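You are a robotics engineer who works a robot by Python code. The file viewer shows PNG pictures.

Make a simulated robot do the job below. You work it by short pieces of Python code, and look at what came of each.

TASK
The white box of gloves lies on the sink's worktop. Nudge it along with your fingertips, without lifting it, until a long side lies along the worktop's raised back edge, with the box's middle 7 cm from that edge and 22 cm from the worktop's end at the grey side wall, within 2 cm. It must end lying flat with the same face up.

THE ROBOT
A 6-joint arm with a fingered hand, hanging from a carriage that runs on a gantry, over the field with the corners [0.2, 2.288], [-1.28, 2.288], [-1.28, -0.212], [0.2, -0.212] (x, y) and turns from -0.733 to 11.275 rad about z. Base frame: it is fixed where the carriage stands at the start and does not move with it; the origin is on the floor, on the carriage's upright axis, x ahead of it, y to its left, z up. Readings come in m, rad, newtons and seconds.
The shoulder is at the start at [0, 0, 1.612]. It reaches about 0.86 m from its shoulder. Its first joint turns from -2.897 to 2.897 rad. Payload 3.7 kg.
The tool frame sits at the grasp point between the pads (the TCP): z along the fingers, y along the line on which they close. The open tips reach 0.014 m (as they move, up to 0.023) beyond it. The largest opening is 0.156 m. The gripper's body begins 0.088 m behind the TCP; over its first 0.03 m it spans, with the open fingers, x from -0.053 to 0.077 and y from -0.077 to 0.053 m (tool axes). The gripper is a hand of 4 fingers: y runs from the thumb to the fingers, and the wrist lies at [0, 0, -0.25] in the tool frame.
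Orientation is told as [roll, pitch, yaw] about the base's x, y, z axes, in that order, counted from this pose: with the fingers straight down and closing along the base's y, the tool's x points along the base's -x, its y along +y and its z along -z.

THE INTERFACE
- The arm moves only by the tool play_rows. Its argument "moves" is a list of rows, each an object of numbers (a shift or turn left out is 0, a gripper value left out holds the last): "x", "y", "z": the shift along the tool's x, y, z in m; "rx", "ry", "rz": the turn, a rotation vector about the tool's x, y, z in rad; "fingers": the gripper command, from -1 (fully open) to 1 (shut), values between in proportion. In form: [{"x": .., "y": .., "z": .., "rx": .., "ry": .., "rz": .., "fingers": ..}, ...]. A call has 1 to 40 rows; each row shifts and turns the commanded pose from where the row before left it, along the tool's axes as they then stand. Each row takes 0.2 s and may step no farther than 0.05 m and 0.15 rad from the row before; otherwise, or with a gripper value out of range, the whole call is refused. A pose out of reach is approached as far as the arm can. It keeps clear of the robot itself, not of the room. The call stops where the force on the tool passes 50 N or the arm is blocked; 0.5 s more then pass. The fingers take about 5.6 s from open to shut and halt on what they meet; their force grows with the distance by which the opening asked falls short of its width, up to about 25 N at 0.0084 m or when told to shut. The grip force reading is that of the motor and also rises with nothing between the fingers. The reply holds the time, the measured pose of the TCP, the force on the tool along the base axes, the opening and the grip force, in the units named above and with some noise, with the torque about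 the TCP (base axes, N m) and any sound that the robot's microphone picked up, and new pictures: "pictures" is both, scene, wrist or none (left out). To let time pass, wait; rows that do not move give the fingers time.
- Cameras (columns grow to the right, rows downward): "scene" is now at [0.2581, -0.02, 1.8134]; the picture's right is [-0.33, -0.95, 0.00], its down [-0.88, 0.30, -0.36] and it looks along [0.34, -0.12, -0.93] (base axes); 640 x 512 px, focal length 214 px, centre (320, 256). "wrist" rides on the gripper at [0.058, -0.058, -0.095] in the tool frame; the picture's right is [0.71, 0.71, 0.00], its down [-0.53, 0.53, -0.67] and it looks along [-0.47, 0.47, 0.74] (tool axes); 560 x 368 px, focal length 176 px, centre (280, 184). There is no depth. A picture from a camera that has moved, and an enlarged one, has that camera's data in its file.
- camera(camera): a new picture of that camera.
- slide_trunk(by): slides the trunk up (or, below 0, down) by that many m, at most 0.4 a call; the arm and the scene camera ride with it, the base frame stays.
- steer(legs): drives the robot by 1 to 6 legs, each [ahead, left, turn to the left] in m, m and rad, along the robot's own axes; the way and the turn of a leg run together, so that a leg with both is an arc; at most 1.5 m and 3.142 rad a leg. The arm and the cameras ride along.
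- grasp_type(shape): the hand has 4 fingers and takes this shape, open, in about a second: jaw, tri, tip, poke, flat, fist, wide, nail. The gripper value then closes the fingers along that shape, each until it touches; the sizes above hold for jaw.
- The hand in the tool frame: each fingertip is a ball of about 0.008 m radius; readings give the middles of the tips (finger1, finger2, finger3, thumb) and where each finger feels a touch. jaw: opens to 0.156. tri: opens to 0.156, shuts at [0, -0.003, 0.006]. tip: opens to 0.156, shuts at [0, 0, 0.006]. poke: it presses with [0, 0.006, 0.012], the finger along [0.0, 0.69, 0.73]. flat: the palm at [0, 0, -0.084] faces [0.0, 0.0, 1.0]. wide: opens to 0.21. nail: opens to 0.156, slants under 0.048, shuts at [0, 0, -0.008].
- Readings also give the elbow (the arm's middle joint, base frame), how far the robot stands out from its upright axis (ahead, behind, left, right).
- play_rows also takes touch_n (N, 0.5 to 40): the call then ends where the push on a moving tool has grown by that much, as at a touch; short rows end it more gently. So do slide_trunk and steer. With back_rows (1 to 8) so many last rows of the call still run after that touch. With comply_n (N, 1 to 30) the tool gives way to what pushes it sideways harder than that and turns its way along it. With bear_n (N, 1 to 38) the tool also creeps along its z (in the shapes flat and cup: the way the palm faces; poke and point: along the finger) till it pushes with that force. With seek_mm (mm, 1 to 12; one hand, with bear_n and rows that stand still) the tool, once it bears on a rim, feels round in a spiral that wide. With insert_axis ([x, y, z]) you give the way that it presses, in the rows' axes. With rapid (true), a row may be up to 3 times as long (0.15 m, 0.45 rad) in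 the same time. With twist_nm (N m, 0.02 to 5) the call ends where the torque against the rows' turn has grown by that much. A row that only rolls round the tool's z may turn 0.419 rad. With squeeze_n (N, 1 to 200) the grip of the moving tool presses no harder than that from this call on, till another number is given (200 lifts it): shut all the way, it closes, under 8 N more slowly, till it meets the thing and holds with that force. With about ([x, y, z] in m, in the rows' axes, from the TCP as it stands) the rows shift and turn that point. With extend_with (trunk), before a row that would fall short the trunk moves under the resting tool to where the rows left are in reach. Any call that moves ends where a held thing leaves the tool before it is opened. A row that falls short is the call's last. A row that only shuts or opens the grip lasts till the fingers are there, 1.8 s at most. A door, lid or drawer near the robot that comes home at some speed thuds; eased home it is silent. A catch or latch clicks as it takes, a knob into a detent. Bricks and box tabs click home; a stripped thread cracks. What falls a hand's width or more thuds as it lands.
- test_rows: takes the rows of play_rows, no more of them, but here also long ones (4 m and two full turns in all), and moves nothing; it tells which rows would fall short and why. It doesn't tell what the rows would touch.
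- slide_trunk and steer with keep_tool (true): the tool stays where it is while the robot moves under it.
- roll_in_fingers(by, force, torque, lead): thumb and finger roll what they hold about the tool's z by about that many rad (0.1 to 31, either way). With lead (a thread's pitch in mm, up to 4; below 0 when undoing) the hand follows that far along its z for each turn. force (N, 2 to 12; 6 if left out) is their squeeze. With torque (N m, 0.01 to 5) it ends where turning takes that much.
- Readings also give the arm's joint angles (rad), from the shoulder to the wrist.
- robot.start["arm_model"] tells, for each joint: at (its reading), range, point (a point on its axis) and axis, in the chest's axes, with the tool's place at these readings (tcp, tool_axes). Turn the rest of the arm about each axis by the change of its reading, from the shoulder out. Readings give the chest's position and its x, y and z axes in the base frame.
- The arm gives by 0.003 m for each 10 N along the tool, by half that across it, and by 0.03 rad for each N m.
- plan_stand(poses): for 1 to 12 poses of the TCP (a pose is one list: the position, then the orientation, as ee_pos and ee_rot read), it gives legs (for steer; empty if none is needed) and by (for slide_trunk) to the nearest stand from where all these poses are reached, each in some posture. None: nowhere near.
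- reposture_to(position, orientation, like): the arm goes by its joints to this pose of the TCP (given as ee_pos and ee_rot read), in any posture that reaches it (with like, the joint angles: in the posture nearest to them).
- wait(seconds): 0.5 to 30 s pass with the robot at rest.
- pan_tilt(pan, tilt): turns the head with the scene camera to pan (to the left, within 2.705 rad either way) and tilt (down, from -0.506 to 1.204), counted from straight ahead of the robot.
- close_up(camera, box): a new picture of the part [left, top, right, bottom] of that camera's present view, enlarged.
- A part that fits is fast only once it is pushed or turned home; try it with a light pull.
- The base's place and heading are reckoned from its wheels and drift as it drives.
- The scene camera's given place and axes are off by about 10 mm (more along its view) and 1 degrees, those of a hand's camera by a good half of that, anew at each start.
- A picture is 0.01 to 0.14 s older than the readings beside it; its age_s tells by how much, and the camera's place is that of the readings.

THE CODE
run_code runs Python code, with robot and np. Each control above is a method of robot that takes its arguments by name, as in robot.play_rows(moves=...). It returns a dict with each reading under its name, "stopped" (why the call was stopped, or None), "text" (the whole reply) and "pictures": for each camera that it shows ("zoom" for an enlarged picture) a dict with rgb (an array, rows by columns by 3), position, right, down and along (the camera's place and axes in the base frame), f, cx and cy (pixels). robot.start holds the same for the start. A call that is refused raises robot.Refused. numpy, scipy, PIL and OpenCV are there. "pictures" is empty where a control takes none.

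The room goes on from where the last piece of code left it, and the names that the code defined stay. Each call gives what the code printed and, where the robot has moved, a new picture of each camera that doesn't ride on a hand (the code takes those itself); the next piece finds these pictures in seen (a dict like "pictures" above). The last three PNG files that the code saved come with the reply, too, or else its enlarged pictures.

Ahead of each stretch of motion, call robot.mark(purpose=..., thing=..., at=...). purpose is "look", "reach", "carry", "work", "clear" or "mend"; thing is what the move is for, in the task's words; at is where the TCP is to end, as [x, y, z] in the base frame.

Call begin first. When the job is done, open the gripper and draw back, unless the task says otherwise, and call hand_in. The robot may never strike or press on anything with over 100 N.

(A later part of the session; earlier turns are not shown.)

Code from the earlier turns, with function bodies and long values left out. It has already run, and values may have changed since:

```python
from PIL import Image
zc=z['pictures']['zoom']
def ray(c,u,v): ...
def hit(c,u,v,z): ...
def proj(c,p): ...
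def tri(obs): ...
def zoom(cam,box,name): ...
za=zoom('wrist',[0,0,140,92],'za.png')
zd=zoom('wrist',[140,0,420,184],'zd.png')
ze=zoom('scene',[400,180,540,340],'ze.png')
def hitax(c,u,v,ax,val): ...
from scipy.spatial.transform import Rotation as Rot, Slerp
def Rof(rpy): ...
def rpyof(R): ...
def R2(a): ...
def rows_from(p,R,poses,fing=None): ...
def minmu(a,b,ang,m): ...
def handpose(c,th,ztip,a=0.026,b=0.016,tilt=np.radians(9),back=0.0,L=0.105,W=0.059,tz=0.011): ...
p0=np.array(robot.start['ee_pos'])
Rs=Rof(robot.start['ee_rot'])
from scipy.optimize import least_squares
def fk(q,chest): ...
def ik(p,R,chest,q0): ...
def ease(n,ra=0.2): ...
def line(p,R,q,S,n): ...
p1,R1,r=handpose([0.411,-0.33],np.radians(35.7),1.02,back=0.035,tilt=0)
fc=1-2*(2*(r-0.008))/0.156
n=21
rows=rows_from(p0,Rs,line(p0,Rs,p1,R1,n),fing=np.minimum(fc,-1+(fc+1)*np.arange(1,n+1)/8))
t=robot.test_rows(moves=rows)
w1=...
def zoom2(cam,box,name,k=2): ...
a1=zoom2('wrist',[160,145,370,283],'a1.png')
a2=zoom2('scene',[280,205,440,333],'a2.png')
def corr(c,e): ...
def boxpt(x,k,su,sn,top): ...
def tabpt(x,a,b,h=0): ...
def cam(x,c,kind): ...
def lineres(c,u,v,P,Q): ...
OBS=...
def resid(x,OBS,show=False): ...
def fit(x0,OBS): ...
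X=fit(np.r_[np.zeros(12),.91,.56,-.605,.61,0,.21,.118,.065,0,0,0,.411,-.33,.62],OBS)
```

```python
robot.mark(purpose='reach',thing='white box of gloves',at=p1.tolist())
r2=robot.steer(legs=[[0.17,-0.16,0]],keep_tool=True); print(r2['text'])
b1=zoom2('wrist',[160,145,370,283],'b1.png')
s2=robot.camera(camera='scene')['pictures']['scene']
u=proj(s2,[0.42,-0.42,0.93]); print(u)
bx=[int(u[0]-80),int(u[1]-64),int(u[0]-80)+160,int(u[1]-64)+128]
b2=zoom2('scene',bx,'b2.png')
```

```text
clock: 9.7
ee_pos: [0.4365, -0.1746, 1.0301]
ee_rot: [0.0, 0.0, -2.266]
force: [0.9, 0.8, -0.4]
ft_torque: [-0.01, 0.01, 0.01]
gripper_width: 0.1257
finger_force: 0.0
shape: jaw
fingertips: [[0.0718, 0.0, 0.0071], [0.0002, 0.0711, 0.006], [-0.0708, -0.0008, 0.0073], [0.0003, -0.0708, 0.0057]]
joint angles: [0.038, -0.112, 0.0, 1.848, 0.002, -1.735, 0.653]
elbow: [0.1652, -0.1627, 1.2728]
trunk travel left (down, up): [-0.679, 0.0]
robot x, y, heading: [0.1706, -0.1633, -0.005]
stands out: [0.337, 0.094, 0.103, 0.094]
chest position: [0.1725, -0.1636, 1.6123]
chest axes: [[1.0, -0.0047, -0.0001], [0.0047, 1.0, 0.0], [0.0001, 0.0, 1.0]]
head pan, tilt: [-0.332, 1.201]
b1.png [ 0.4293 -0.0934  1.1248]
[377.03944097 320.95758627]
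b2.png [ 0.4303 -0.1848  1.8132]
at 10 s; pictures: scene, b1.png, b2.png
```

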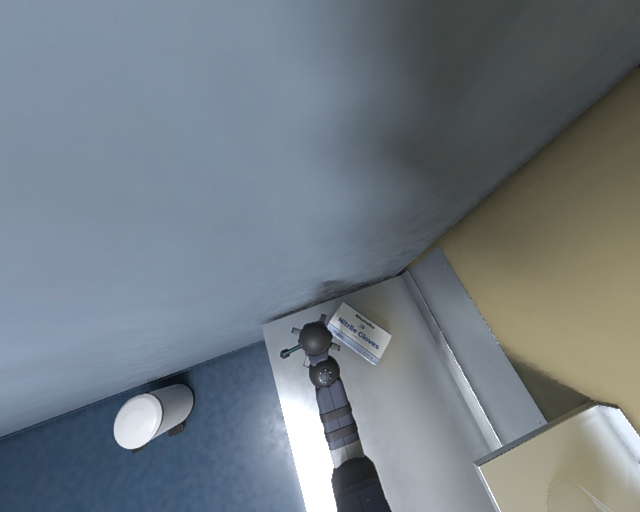

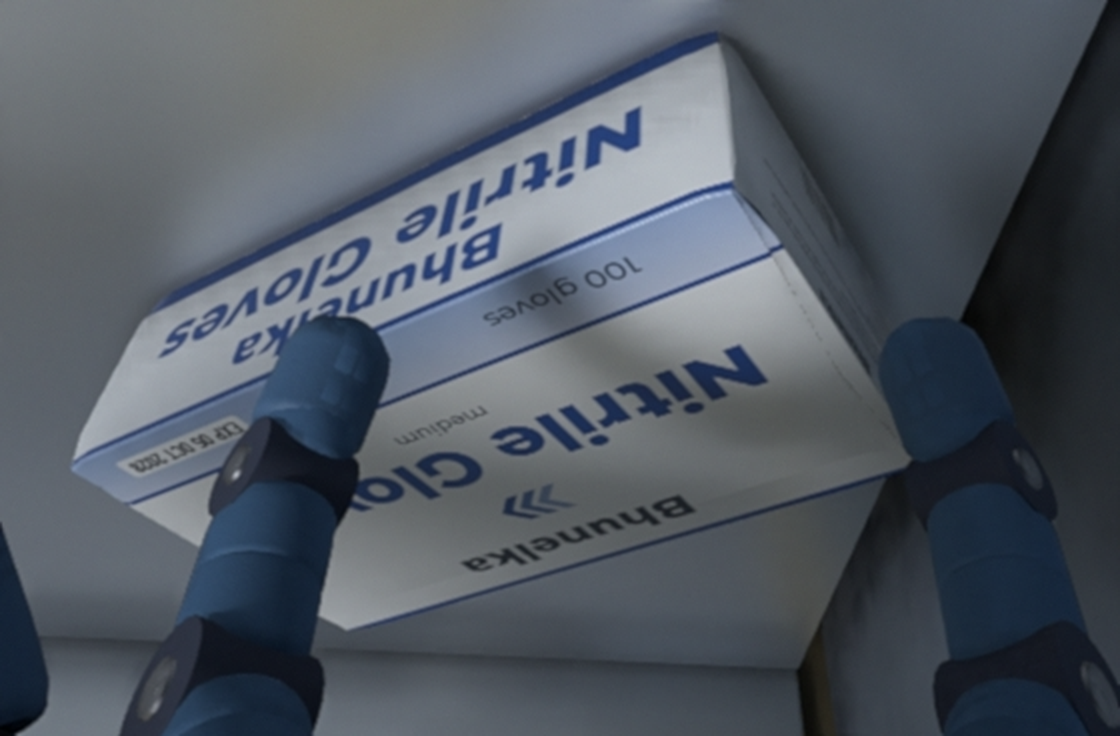

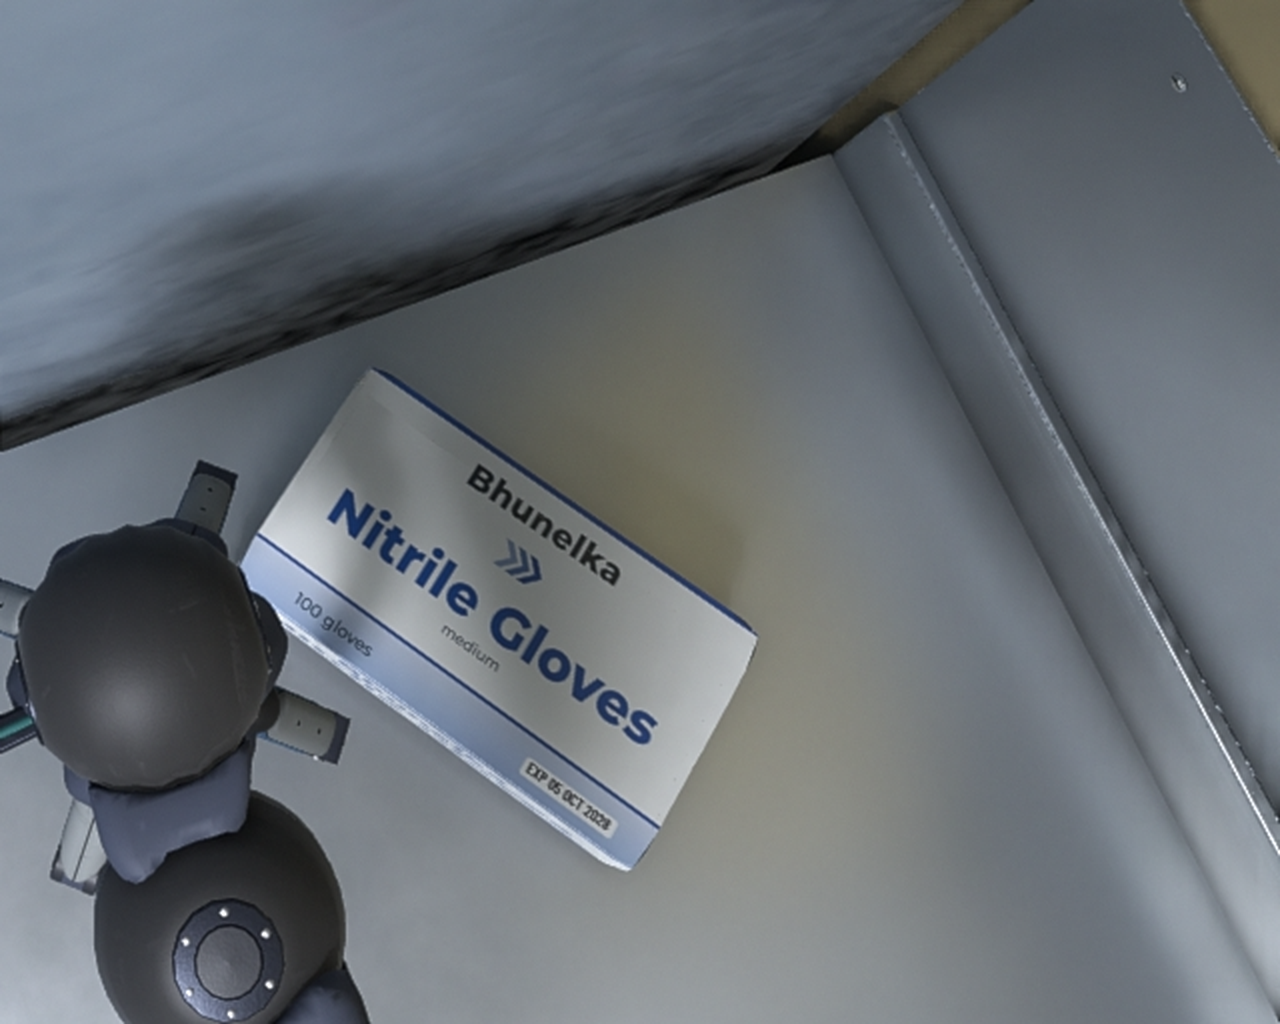

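```python
OBS+=[(b1,'w2',('b',0,1,1,0),717,32),(b1,'w2',('b',0,1,1,1),735,187),(b1,'w2',('b',0,-1,1,1),71,467),(b1,'w2',('b',0,-1,-1,1),349,631),(b1,'w2',('b',0,-1,1,0),150,307),(b1,'w2',('cb',),798,669),(b1,'w2',('end',),1110,0),(b1,'w2',('back',),45,636),
(b2,'s2',('b',0,1,-1,1),372,367),(b2,'s2',('b',0,-1,-1,1),759,632),(b2,'s2',('b',0,-1,1,1),633,869),(b2,'s2',('cb',),832,154),(b2,'s2',('end',),0,451),(b2,'s2',('back',),1279,1015)]
X=fit(X,OBS)
def to_odo(x,p): return R2(-x[22])@(np.array(p)-x[20:22])
cS=to_odo(X,X[23:25]); thS=X[25]-X[22]
cG=to_odo(X,tabpt(X,-0.22,0.07)[:2]); thG=X[16]-X[22]
print(cS,thS,cG,thG)
def arc(c0,t0,c1,t1,s_):
    d=t1-t0
    if abs(d)<1e-4: return c0+(c1-c0)*s_,t0
    O=np.linalg.solve(np.eye(2)-R2(d),c1-R2(d)@c0); return O+R2(d*s_)@(c0-O),t0+d*s_
ZT=X[12]+X[19]-0.02
def hp(c,th,z=None,back=0): return handpose(c,th,ZT if z is None else z,back=back,tilt=0,tz=0.0065)[:2]
for s_ in(0,.5,1): p,R=hp(*arc(cS,thS,cG,thG,s_)); print(p,rpyof(R))
```

```text
s ('b', 0, -1, -1, 1) [1.8 2.3] 1.8
s ('b', 0, -1, 1, 0) [-3.1 -1.3] 1.8
s ('front',) [4.] 2.7
s2 ('back',) [-3.6] 3.4
cost 11.97197781020559 es [-0.0002  0.006   0.0044  0.008   0.0053  0.0007] ew [ 0.002   0.0034  0.0047  0.005  -0.0037 -0.0034] odo [ 0.0007  0.0004 -0.0001]
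z,xe,yb,depth,phi [ 0.9122  0.5605 -0.607   0.6195  0.0027] [0.0054 0.0028 0.0037 0.0036 0.0052]
LWH [0.2111 0.1171 0.0618]
box 0 [ 0.4103 -0.3327] 35.5 from end, back 0.1494 0.2748 angle 35.3
[ 0.40966097 -0.33300348] 0.6188151167908305 [ 0.33961539 -0.53795635] 0.0027810628575201135
[ 0.43773879 -0.20865866  0.96058204] [ 0.          0.         -2.26759515]
[ 0.45500035 -0.33093638  0.96058204] [ 0.          0.         -2.57561217]
[ 0.43437863 -0.45269248  0.96058204] [ 0.         0.        -2.8836292]
at 10 s; pictures: none, as the robot has not moved
```

```python
pc=np.array(r2['ee_pos']);Rc=Rof([0,0,r2['ee_rot'][2]])
pk,Rk=hp(cS,thS)
ctrl=np.array([pc[0],pc[1],pk[2]])
tt=np.linspace(0,1,200)[:,None]; cur=(1-tt)**3*pc+3*(1-tt)*tt*ctrl+tt**3*pk
sl_=np.r_[0,np.cumsum(np.linalg.norm(np.diff(cur,axis=0),axis=1))]
st=np.array([6,12,15,15,13,10,8,6,5,5.]); st=np.cumsum(st)/st.sum()*sl_[-1]
poses=[(np.array([np.interp(a,sl_,cur[:,i]) for i in range(3)]),Rk) for a in st]
st=np.array([5,5,6,7]+[8]*12+[6,3.]); S1=0.55
poses+=[hp(*arc(cS,thS,cG,thG,a)) for a in np.cumsum(st)/st.sum()*S1]
rows=rows_from(pc,Rc,poses)
t=robot.test_rows(moves=rows_from(pc,Rc,poses+[hp(*arc(cS,thS,cG,thG,a)) for a in(.7,.85,1)])); print(t['text'])
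if t['text'].startswith('every row'):
    robot.mark(purpose='work',thing='white box of gloves',at=poses[-1][0].tolist())
    r3=robot.play_rows(moves=rows,touch_n=15); print(r3['text'])
    c1=zoom2('wrist',[130,110,410,294],'c1.png')
    c2=zoom2('scene',bx,'c2.png')
```

```text
every row is in reach
fingertips at the last pose, as now bent (base frame): [[0.504, -0.434, 0.953], [0.453, -0.521, 0.953], [0.367, -0.471, 0.953], [0.417, -0.384, 0.954]]
clock: 19.5
ee_pos: [0.4545, -0.3422, 0.9594]
ee_rot: [-0.002, 0.004, -2.604]
force: [0.8, 1.3, 0.5]
ft_torque: [-0.03, -0.02, 0.03]
gripper_width: 0.1267
finger_force: 0.0
shape: jaw
fingertips: [[0.0718, 0.0, 0.0071], [0.0001, 0.0718, 0.0058], [-0.0721, 0.0005, 0.0065], [0.0003, -0.0708, 0.0057]]
touch: [-, [-0.0068, 0.0709, 0.0054], [-0.0783, 0.0081, -0.0156], -]
joint angles: [0.569, 0.124, 0.0, 1.316, -0.028, -1.44, 0.489]
elbow: [0.2381, -0.2086, 1.278]
joints allow a turn about the tool's z of: [2.443, -3.491]
trunk travel left (down, up): [-0.679, 0.0]
robot x, y, heading: [0.1706, -0.1633, -0.005]
stands out: [0.362, 0.094, 0.094, 0.257]
chest position: [0.1726, -0.1635, 1.6123]
chest axes: [[1.0, -0.0047, 0.0001], [0.0047, 1.0, 0.0002], [-0.0001, -0.0002, 1.0]]
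head pan, tilt: [-0.332, 1.201]
c1.png [ 0.4757 -0.2636  1.0545]
c2.png [ 0.4304 -0.1848  1.8132]
at 20 s; pictures: scene, c1.png, c2.png
```

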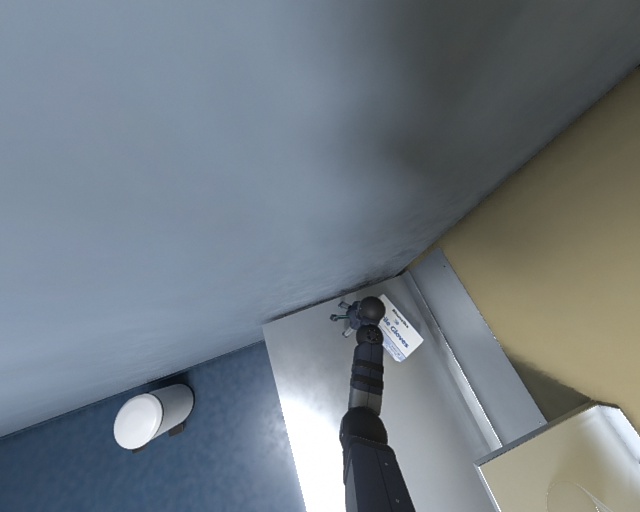

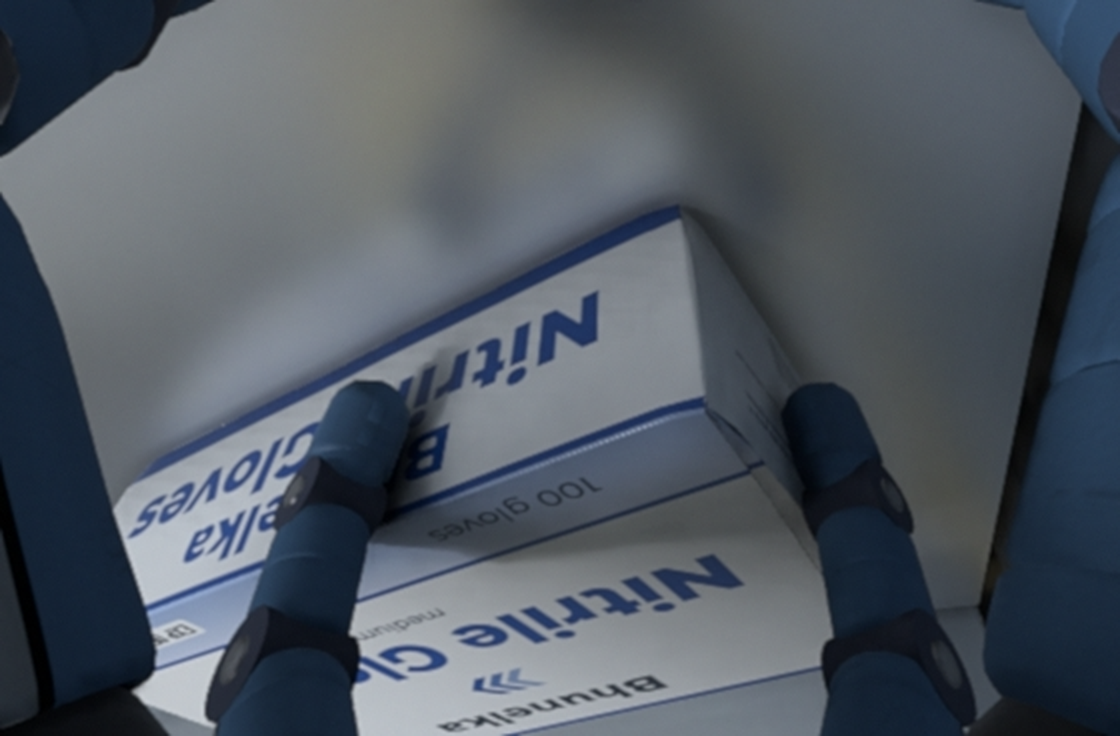

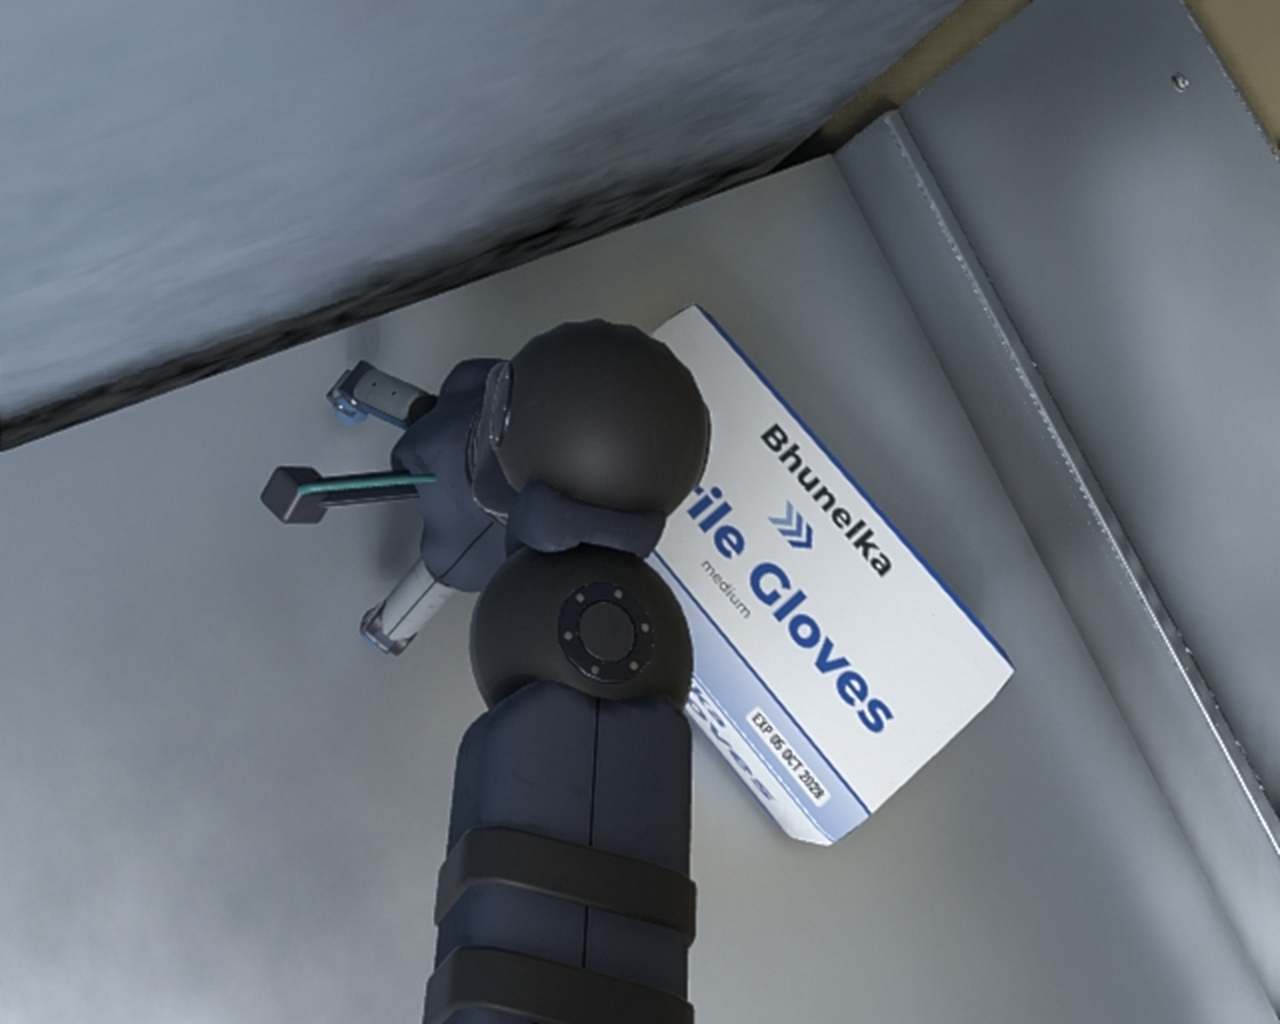

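```python
OBS+=[(c2,'s2',('b',1,1,-1,1),696,303),(c2,'s2',('b',1,-1,-1,1),1015,669),(c2,'s2',('b',1,-1,1,1),833,845),(c2,'s2',('b',1,-1,1,0),792,841),(c1,'w2',('b',1,1,1,0),680,205),(c1,'w2',('b',1,1,1,1),706,403),(c1,'w2',('cb',),978,606),(c1,'w2',('end',),1082,105)]
cc,tc=arc(cS,thS,cG,thG,S1); print('expected',cc,np.degrees(tc))
X=fit(np.r_[X,cc,tc],OBS)
```

```text
expected [ 0.38682835 -0.45127183] 16.04261126131744
s ('b', 0, -1, -1, 1) [2.2 2.2] 1.8
s ('b', 0, -1, 1, 0) [-2.7 -1.1] 1.8
s ('front',) [3.5] 2.7
s ('back',) [1.5] 1.3
s2 ('b', 1, -1, 1, 0) [-4.3 -5.9] 3.0
cost 17.714147334052726 es [0.0011 0.0079 0.006  0.0101 0.0036 0.0003] ew [ 0.0015  0.0042  0.0049  0.0072 -0.0013 -0.0033] odo [ 0.0009  0.0009 -0.0007]
z,xe,yb,depth,phi [ 0.9121  0.561  -0.6057  0.6182  0.0033] [0.0052 0.0026 0.0032 0.0034 0.0047]
LWH [0.2107 0.1171 0.0614]
box 0 [ 0.4108 -0.3325] 35.5 from end, back 0.1492 0.2737 angle 35.3
box 1 [ 0.3884 -0.4552] 18.0 from end, back 0.1721 0.1511 angle 17.8
at 20 s; pictures: none, as the robot has not moved
```

```python
cM=to_odo(X,X[26:28]); thM=X[28]-X[22]
cG=to_odo(X,tabpt(X,-0.22,0.071)[:2]); thG=X[16]-X[22]-np.radians(0.4)
pM,RM=poses[-1]
def follow(c0,t0,p,R,c,t): return np.array([*(c+R2(t-t0)@(p[:2]-c0)),p[2]]),Rot.from_rotvec([0,0,t-t0]).as_matrix()@R
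st=np.array([3]+[4.8]*20+[3,2.])
poses2=[follow(cM,thM,pM,RM,*arc(cM,thM,cG,thG,a)) for a in np.cumsum(st)/st.sum()]
rows=rows_from(pM,RM,poses2); print(poses2[-1][0],rpyof(poses2[-1][1]))
t=robot.test_rows(moves=rows); print(t['text'])
if t['text'].startswith('every row'):
    robot.mark(purpose='work',thing='white box of gloves',at=poses2[-1][0].tolist())
    r4=robot.play_rows(moves=rows,touch_n=8); print(r4['text'])
    d1=zoom2('wrist',[130,110,410,294],'d1.png')
    d2=zoom2('scene',[330,260,490,388],'d2.png')
```

```text
[ 0.43883672 -0.45011936  0.96058204] [ 0.          0.         -2.92447644]
every row is in reach
fingertips at the last pose, as now bent (base frame): [[0.51, -0.434, 0.953], [0.456, -0.52, 0.954], [0.37, -0.465, 0.954], [0.425, -0.38, 0.954]]
clock: 24.6
ee_pos: [0.4419, -0.4491, 0.9605]
ee_rot: [0.003, -0.001, -2.925]
force: [1.0, 0.8, -0.4]
ft_torque: [-0.01, 0.02, 0.01]
gripper_width: 0.1264
finger_force: 0.1
shape: jaw
fingertips: [[0.0718, 0.0, 0.0071], [-0.0003, 0.071, 0.0058], [-0.0714, 0.001, 0.0062], [0.0003, -0.0708, 0.0057]]
touch: [-, [-0.0084, 0.0754, -0.0162], [-0.0774, 0.0079, -0.0166], -]
joint angles: [0.808, 0.316, 0.0, 1.04, 0.014, -1.354, 0.527]
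elbow: [0.2693, -0.2667, 1.2989]
joints allow a turn about the tool's z of: [2.443, -3.491]
trunk travel left (down, up): [-0.679, 0.0]
robot x, y, heading: [0.1706, -0.1633, -0.005]
stands out: [0.355, 0.094, 0.094, 0.371]
chest position: [0.1726, -0.1635, 1.6123]
chest axes: [[1.0, -0.0047, 0.0001], [0.0047, 1.0, 0.0001], [-0.0001, -0.0001, 1.0]]
head pan, tilt: [-0.332, 1.201]
d1.png [ 0.4855 -0.3794  1.0544]
d2.png [ 0.4304 -0.1848  1.8132]
at 25 s; pictures: scene, d1.png, d2.png
```

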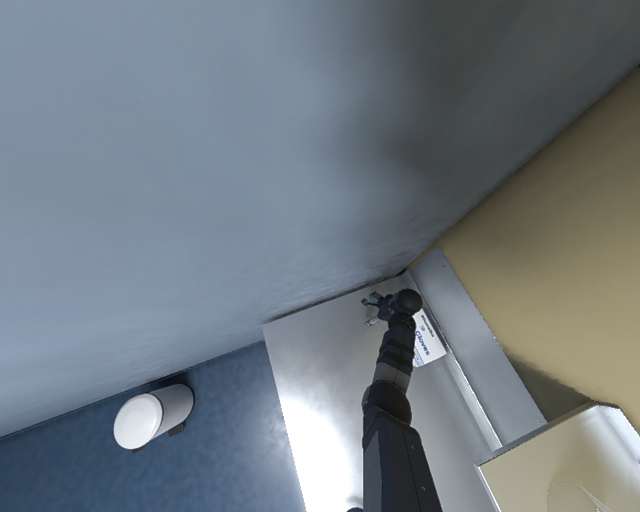

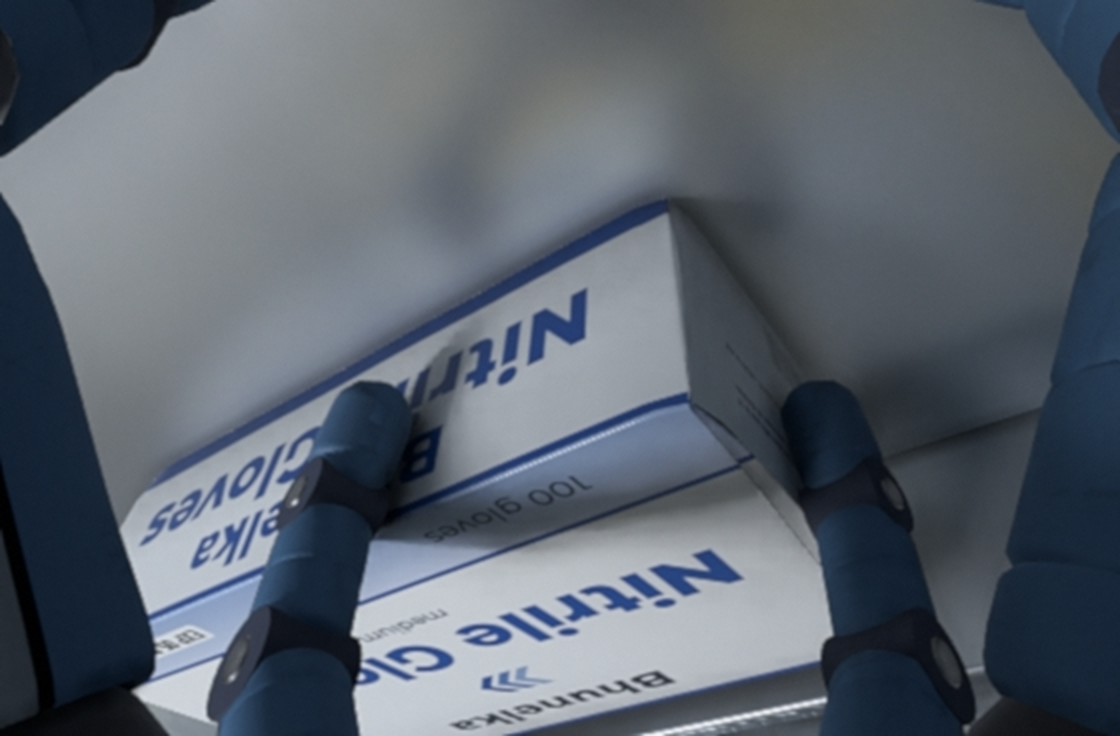

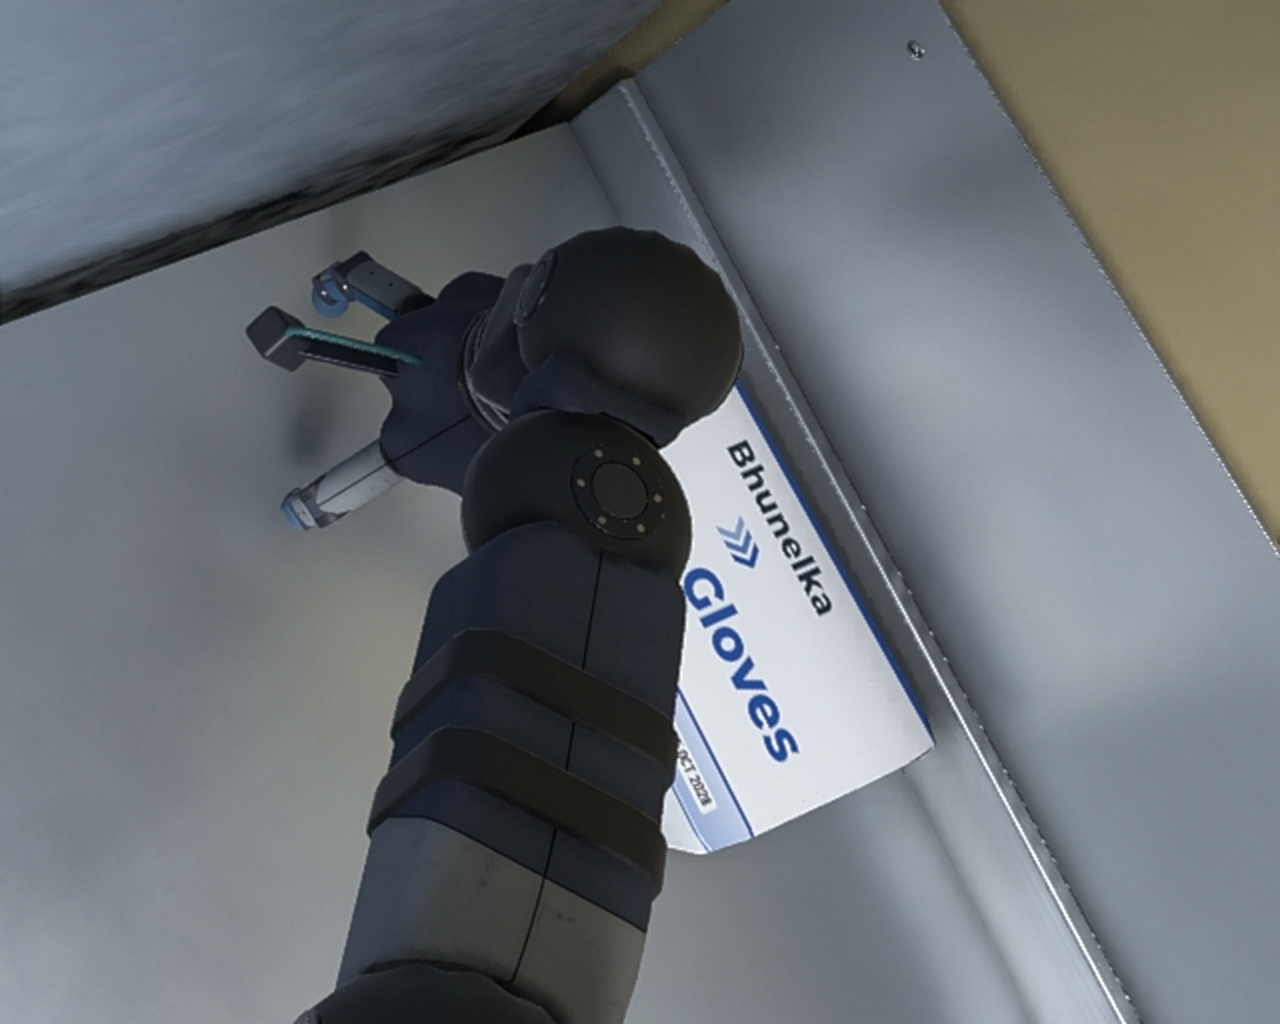

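```python
OBS+=[(d2,'s2',('b',2,-1,-1,1),936,744),(d2,'s2',('b',2,-1,1,1),710,855),(d2,'s2',('be',2,(1,-1,1),(-1,-1,1)),739,381),(d2,'s2',('cb',),568,121),(d1,'w2',('b',2,1,1,0),667,198),(d1,'w2',('b',2,1,1,1),690,399),(d1,'w2',('back',),1038,409),(d1,'w2',('be',2,(1,-1,1),(-1,-1,1)),820,666)]
X=fit(np.r_[X,cG,thG],OBS)
```

```text
s ('b', 0, -1, -1, 1) [2.2 2. ] 1.8
s ('b', 0, -1, 1, 0) [-2.9 -1.1] 1.8
s ('front',) [3.7] 2.7
s ('back',) [1.5] 1.3
w2 ('b', 0, -1, 1, 0) [6.9 0.7] 6.8
s2 ('b', 1, -1, 1, 0) [-4.8 -6.2] 3.0
s2 ('be', 2, (1, -1, 1), (-1, -1, 1)) [-3.] 2.9
w2 ('be', 2, (1, -1, 1), (-1, -1, 1)) [-6.1] 5.3
cost 20.082252045591044 es [0.0006 0.0072 0.0066 0.0093 0.0042 0.001 ] ew [ 0.0018  0.0042  0.0051  0.0073 -0.0022 -0.0031] odo [ 0.0007  0.001  -0.0009]
z,xe,yb,depth,phi [ 0.9122  0.5606 -0.6054  0.6179  0.0026] [0.0051 0.0024 0.003  0.0031 0.0044]
LWH [0.2105 0.1171 0.0618]
box 0 [ 0.4107 -0.3321] 35.4 from end, back 0.1491 0.2737 angle 35.3
box 1 [ 0.3882 -0.4547] 17.9 from end, back 0.1719 0.1512 angle 17.8
box 2 [ 0.3434 -0.5359] 2.1 from end, back 0.217 0.07 angle 1.9
at 25 s; pictures: none, as the robot has not moved
```

```python
pE,RE=poses2[-1]
P0,P1,P2,P3=pE,pE+[0.025,0.035,0.0],np.array([0.44,-0.37,1.03]),np.array([0.43,-0.32,1.08])
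poses3=[((1-a)**3*P0+3*(1-a)**2*a*P1+3*(1-a)*a*a*P2+a**3*P3,RE) for a in ease(10,0.3)]
rows=rows_from(pE,RE,poses3,fing=[fc,fc]+[-1]*8)
t=robot.test_rows(moves=rows); print(t['text'])
if t['text'].startswith('every row'):
    robot.mark(purpose='clear',thing='white box of gloves',at=P3.tolist())
    r5=robot.play_rows(moves=rows); print(r5['text'])
    e1=zoom2('wrist',[130,110,410,294],'e1.png')
    e2=zoom2('scene',[350,260,490,372],'e2.png')
```

```text
every row is in reach
fingertips at the last pose, as now bent (base frame): [[0.501, -0.304, 1.072], [0.447, -0.389, 1.073], [0.362, -0.336, 1.073], [0.416, -0.25, 1.073]]
clock: 27.0
ee_pos: [0.4305, -0.3195, 1.0792]
ee_rot: [0.003, 0.001, -2.923]
force: [-0.1, 0.3, 0.1]
ft_torque: [0.0, -0.03, -0.05]
gripper_width: 0.1543
finger_force: 0.1
shape: jaw
fingertips: [[0.0853, -0.0003, 0.0061], [-0.0004, 0.0865, 0.0067], [-0.0863, 0.0, 0.0057], [-0.0004, -0.0855, 0.0056]]
joint angles: [0.541, 0.012, 0.0, 1.902, -0.01, -1.913, 0.813]
elbow: [0.2055, -0.1826, 1.2733]
joints allow a turn about the tool's z of: [2.094, -3.84]
trunk travel left (down, up): [-0.679, 0.0]
robot x, y, heading: [0.1706, -0.1633, -0.005]
stands out: [0.353, 0.094, 0.094, 0.25]
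chest position: [0.1726, -0.1636, 1.6123]
chest axes: [[1.0, -0.0047, 0.0], [0.0047, 1.0, 0.0], [0.0, 0.0, 1.0]]
head pan, tilt: [-0.332, 1.201]
e1.png [ 0.473  -0.2513  1.1735]
e2.png [ 0.4304 -0.1849  1.8132]
at 27 s; pictures: scene, e1.png, e2.png
```

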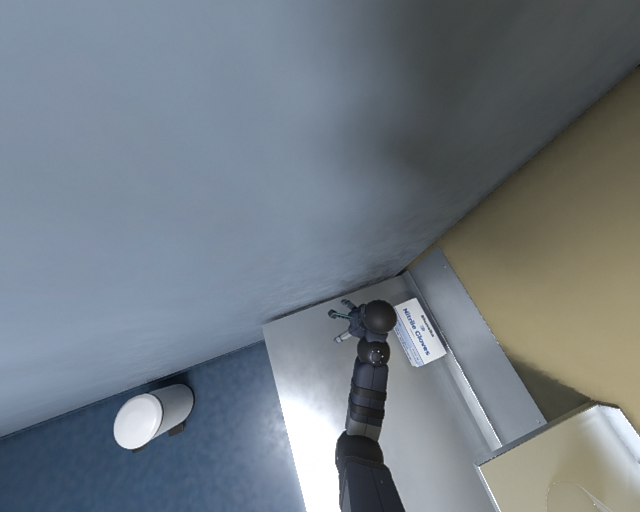

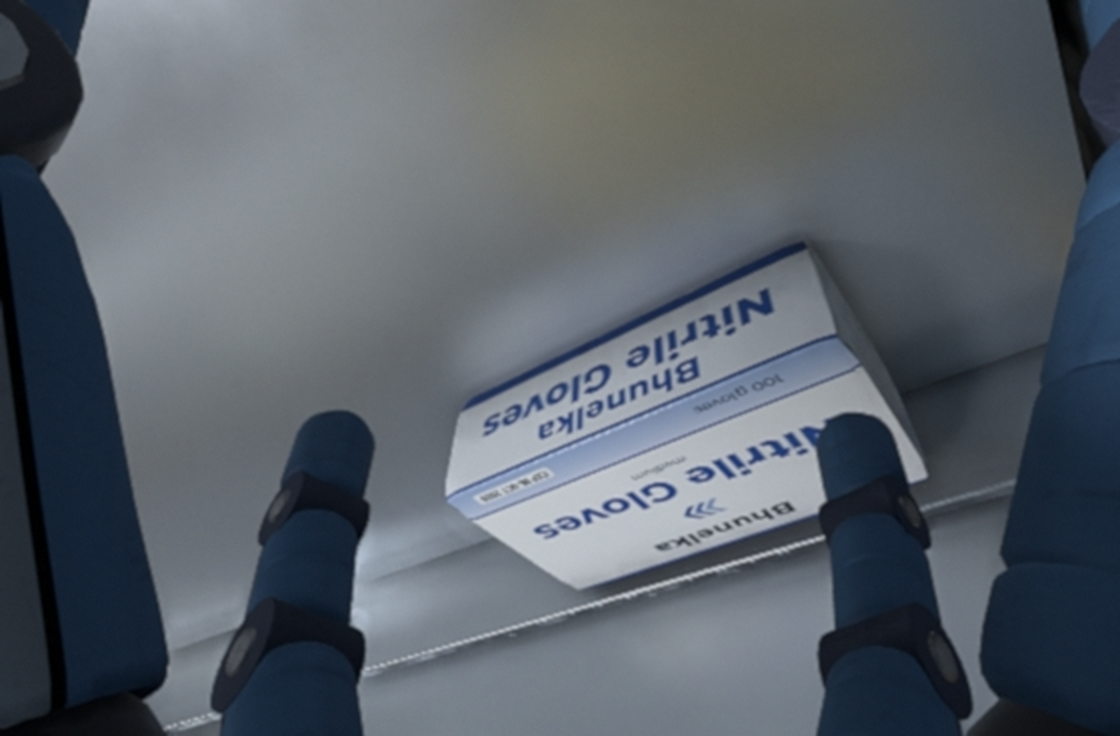

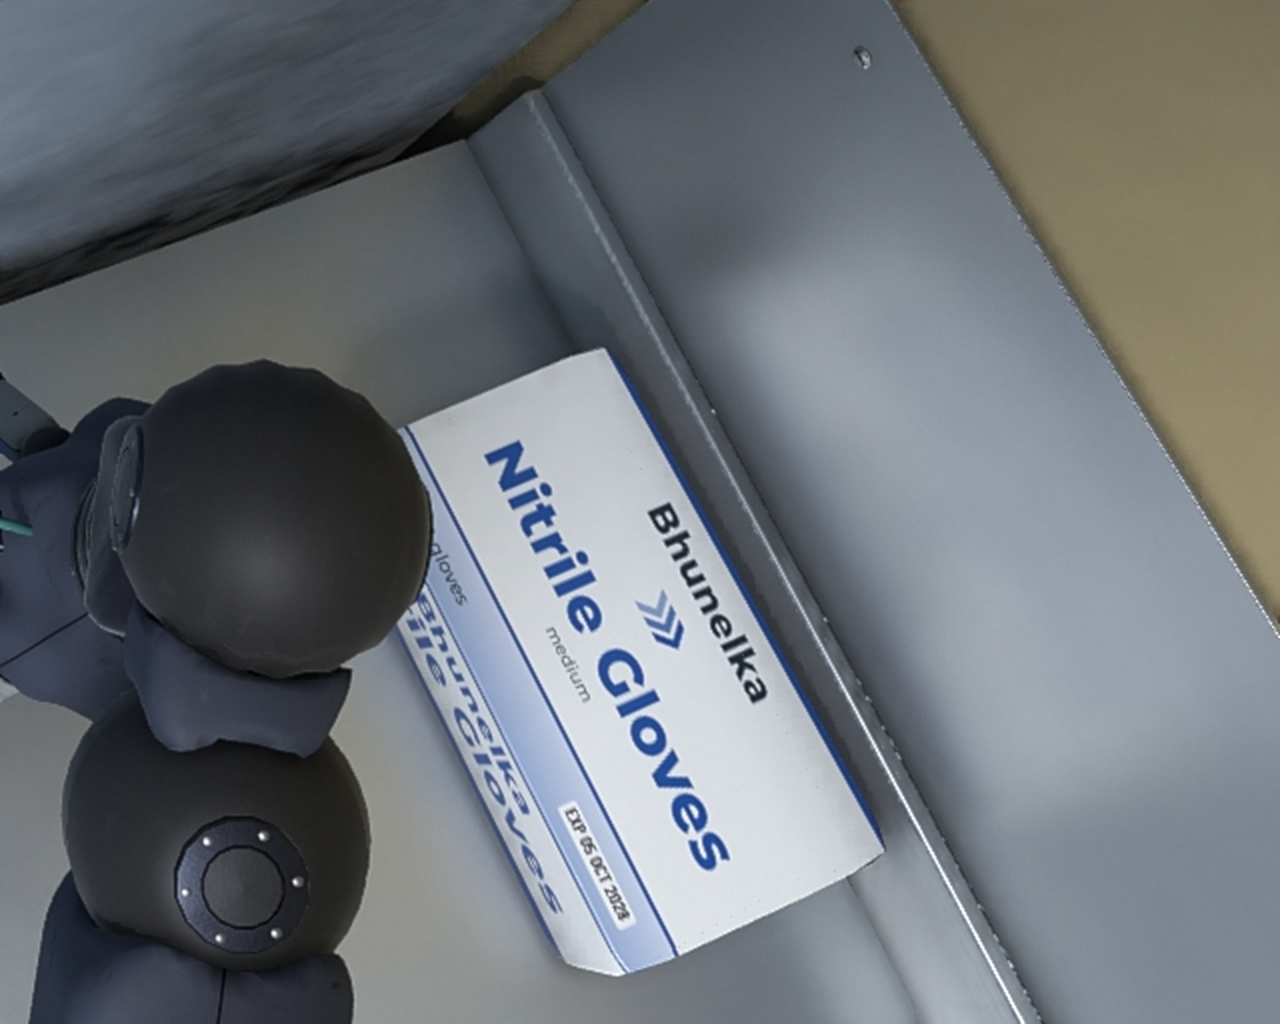

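```python
OBS+=[(e2,'s2',('b',3,1,-1,1),607,347),(e2,'s2',('b',3,-1,-1,1),887,850),(e2,'s2',('b',3,-1,1,1),626,976),(e2,'s2',('b',3,-1,1,0),563,964),(e2,'s2',('cb',),466,138),(e1,'w2',('b',3,1,1,0),805,241),(e1,'w2',('b',3,1,1,1),838,336),(e1,'w2',('b',3,-1,1,1),444,499),(e1,'w2',('b',3,-1,-1,1),580,591),(e1,'w2',('b',3,1,-1,1),929,480),(e1,'w2',('back',),1045,344),(e1,'w2',('end',),1047,0)]
X=fit(np.r_[X,X[-3:]],OBS)
```

```text
s ('b', 0, -1, -1, 1) [2.1 2. ] 1.8
s ('b', 0, -1, 1, 0) [-3.1 -1.1] 1.8
s ('front',) [3.8] 2.7
s ('back',) [1.5] 1.3
s2 ('b', 1, -1, 1, 0) [-5.  -6.4] 3.0
s2 ('be', 2, (1, -1, 1), (-1, -1, 1)) [-3.2] 2.9
w2 ('be', 2, (1, -1, 1), (-1, -1, 1)) [-6.] 5.3
cost 22.396814573907104 es [0.0002 0.007  0.0061 0.0091 0.0047 0.001 ] ew [ 0.0016  0.0041  0.0052  0.0082 -0.0017 -0.0036] odo [ 0.0009  0.0009 -0.001 ]
z,xe,yb,depth,phi [ 0.9114  0.561  -0.6064  0.619   0.0028] [0.005  0.0024 0.0027 0.0028 0.0043]
LWH [0.2106 0.1173 0.062 ]
box 0 [ 0.4108 -0.3326] 35.4 from end, back 0.1494 0.2743 angle 35.3
box 1 [ 0.3882 -0.4553] 17.9 from end, back 0.1724 0.1516 angle 17.8
box 2 [ 0.3432 -0.5366] 2.1 from end, back 0.2176 0.0705 angle 1.9
box 3 [ 0.3427 -0.5364] 2.0 from end, back 0.2181 0.0707 angle 1.8
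at 27 s; pictures: none, as the robot has not moved
```

Request:
hand_in()

```text
Handed in.
```

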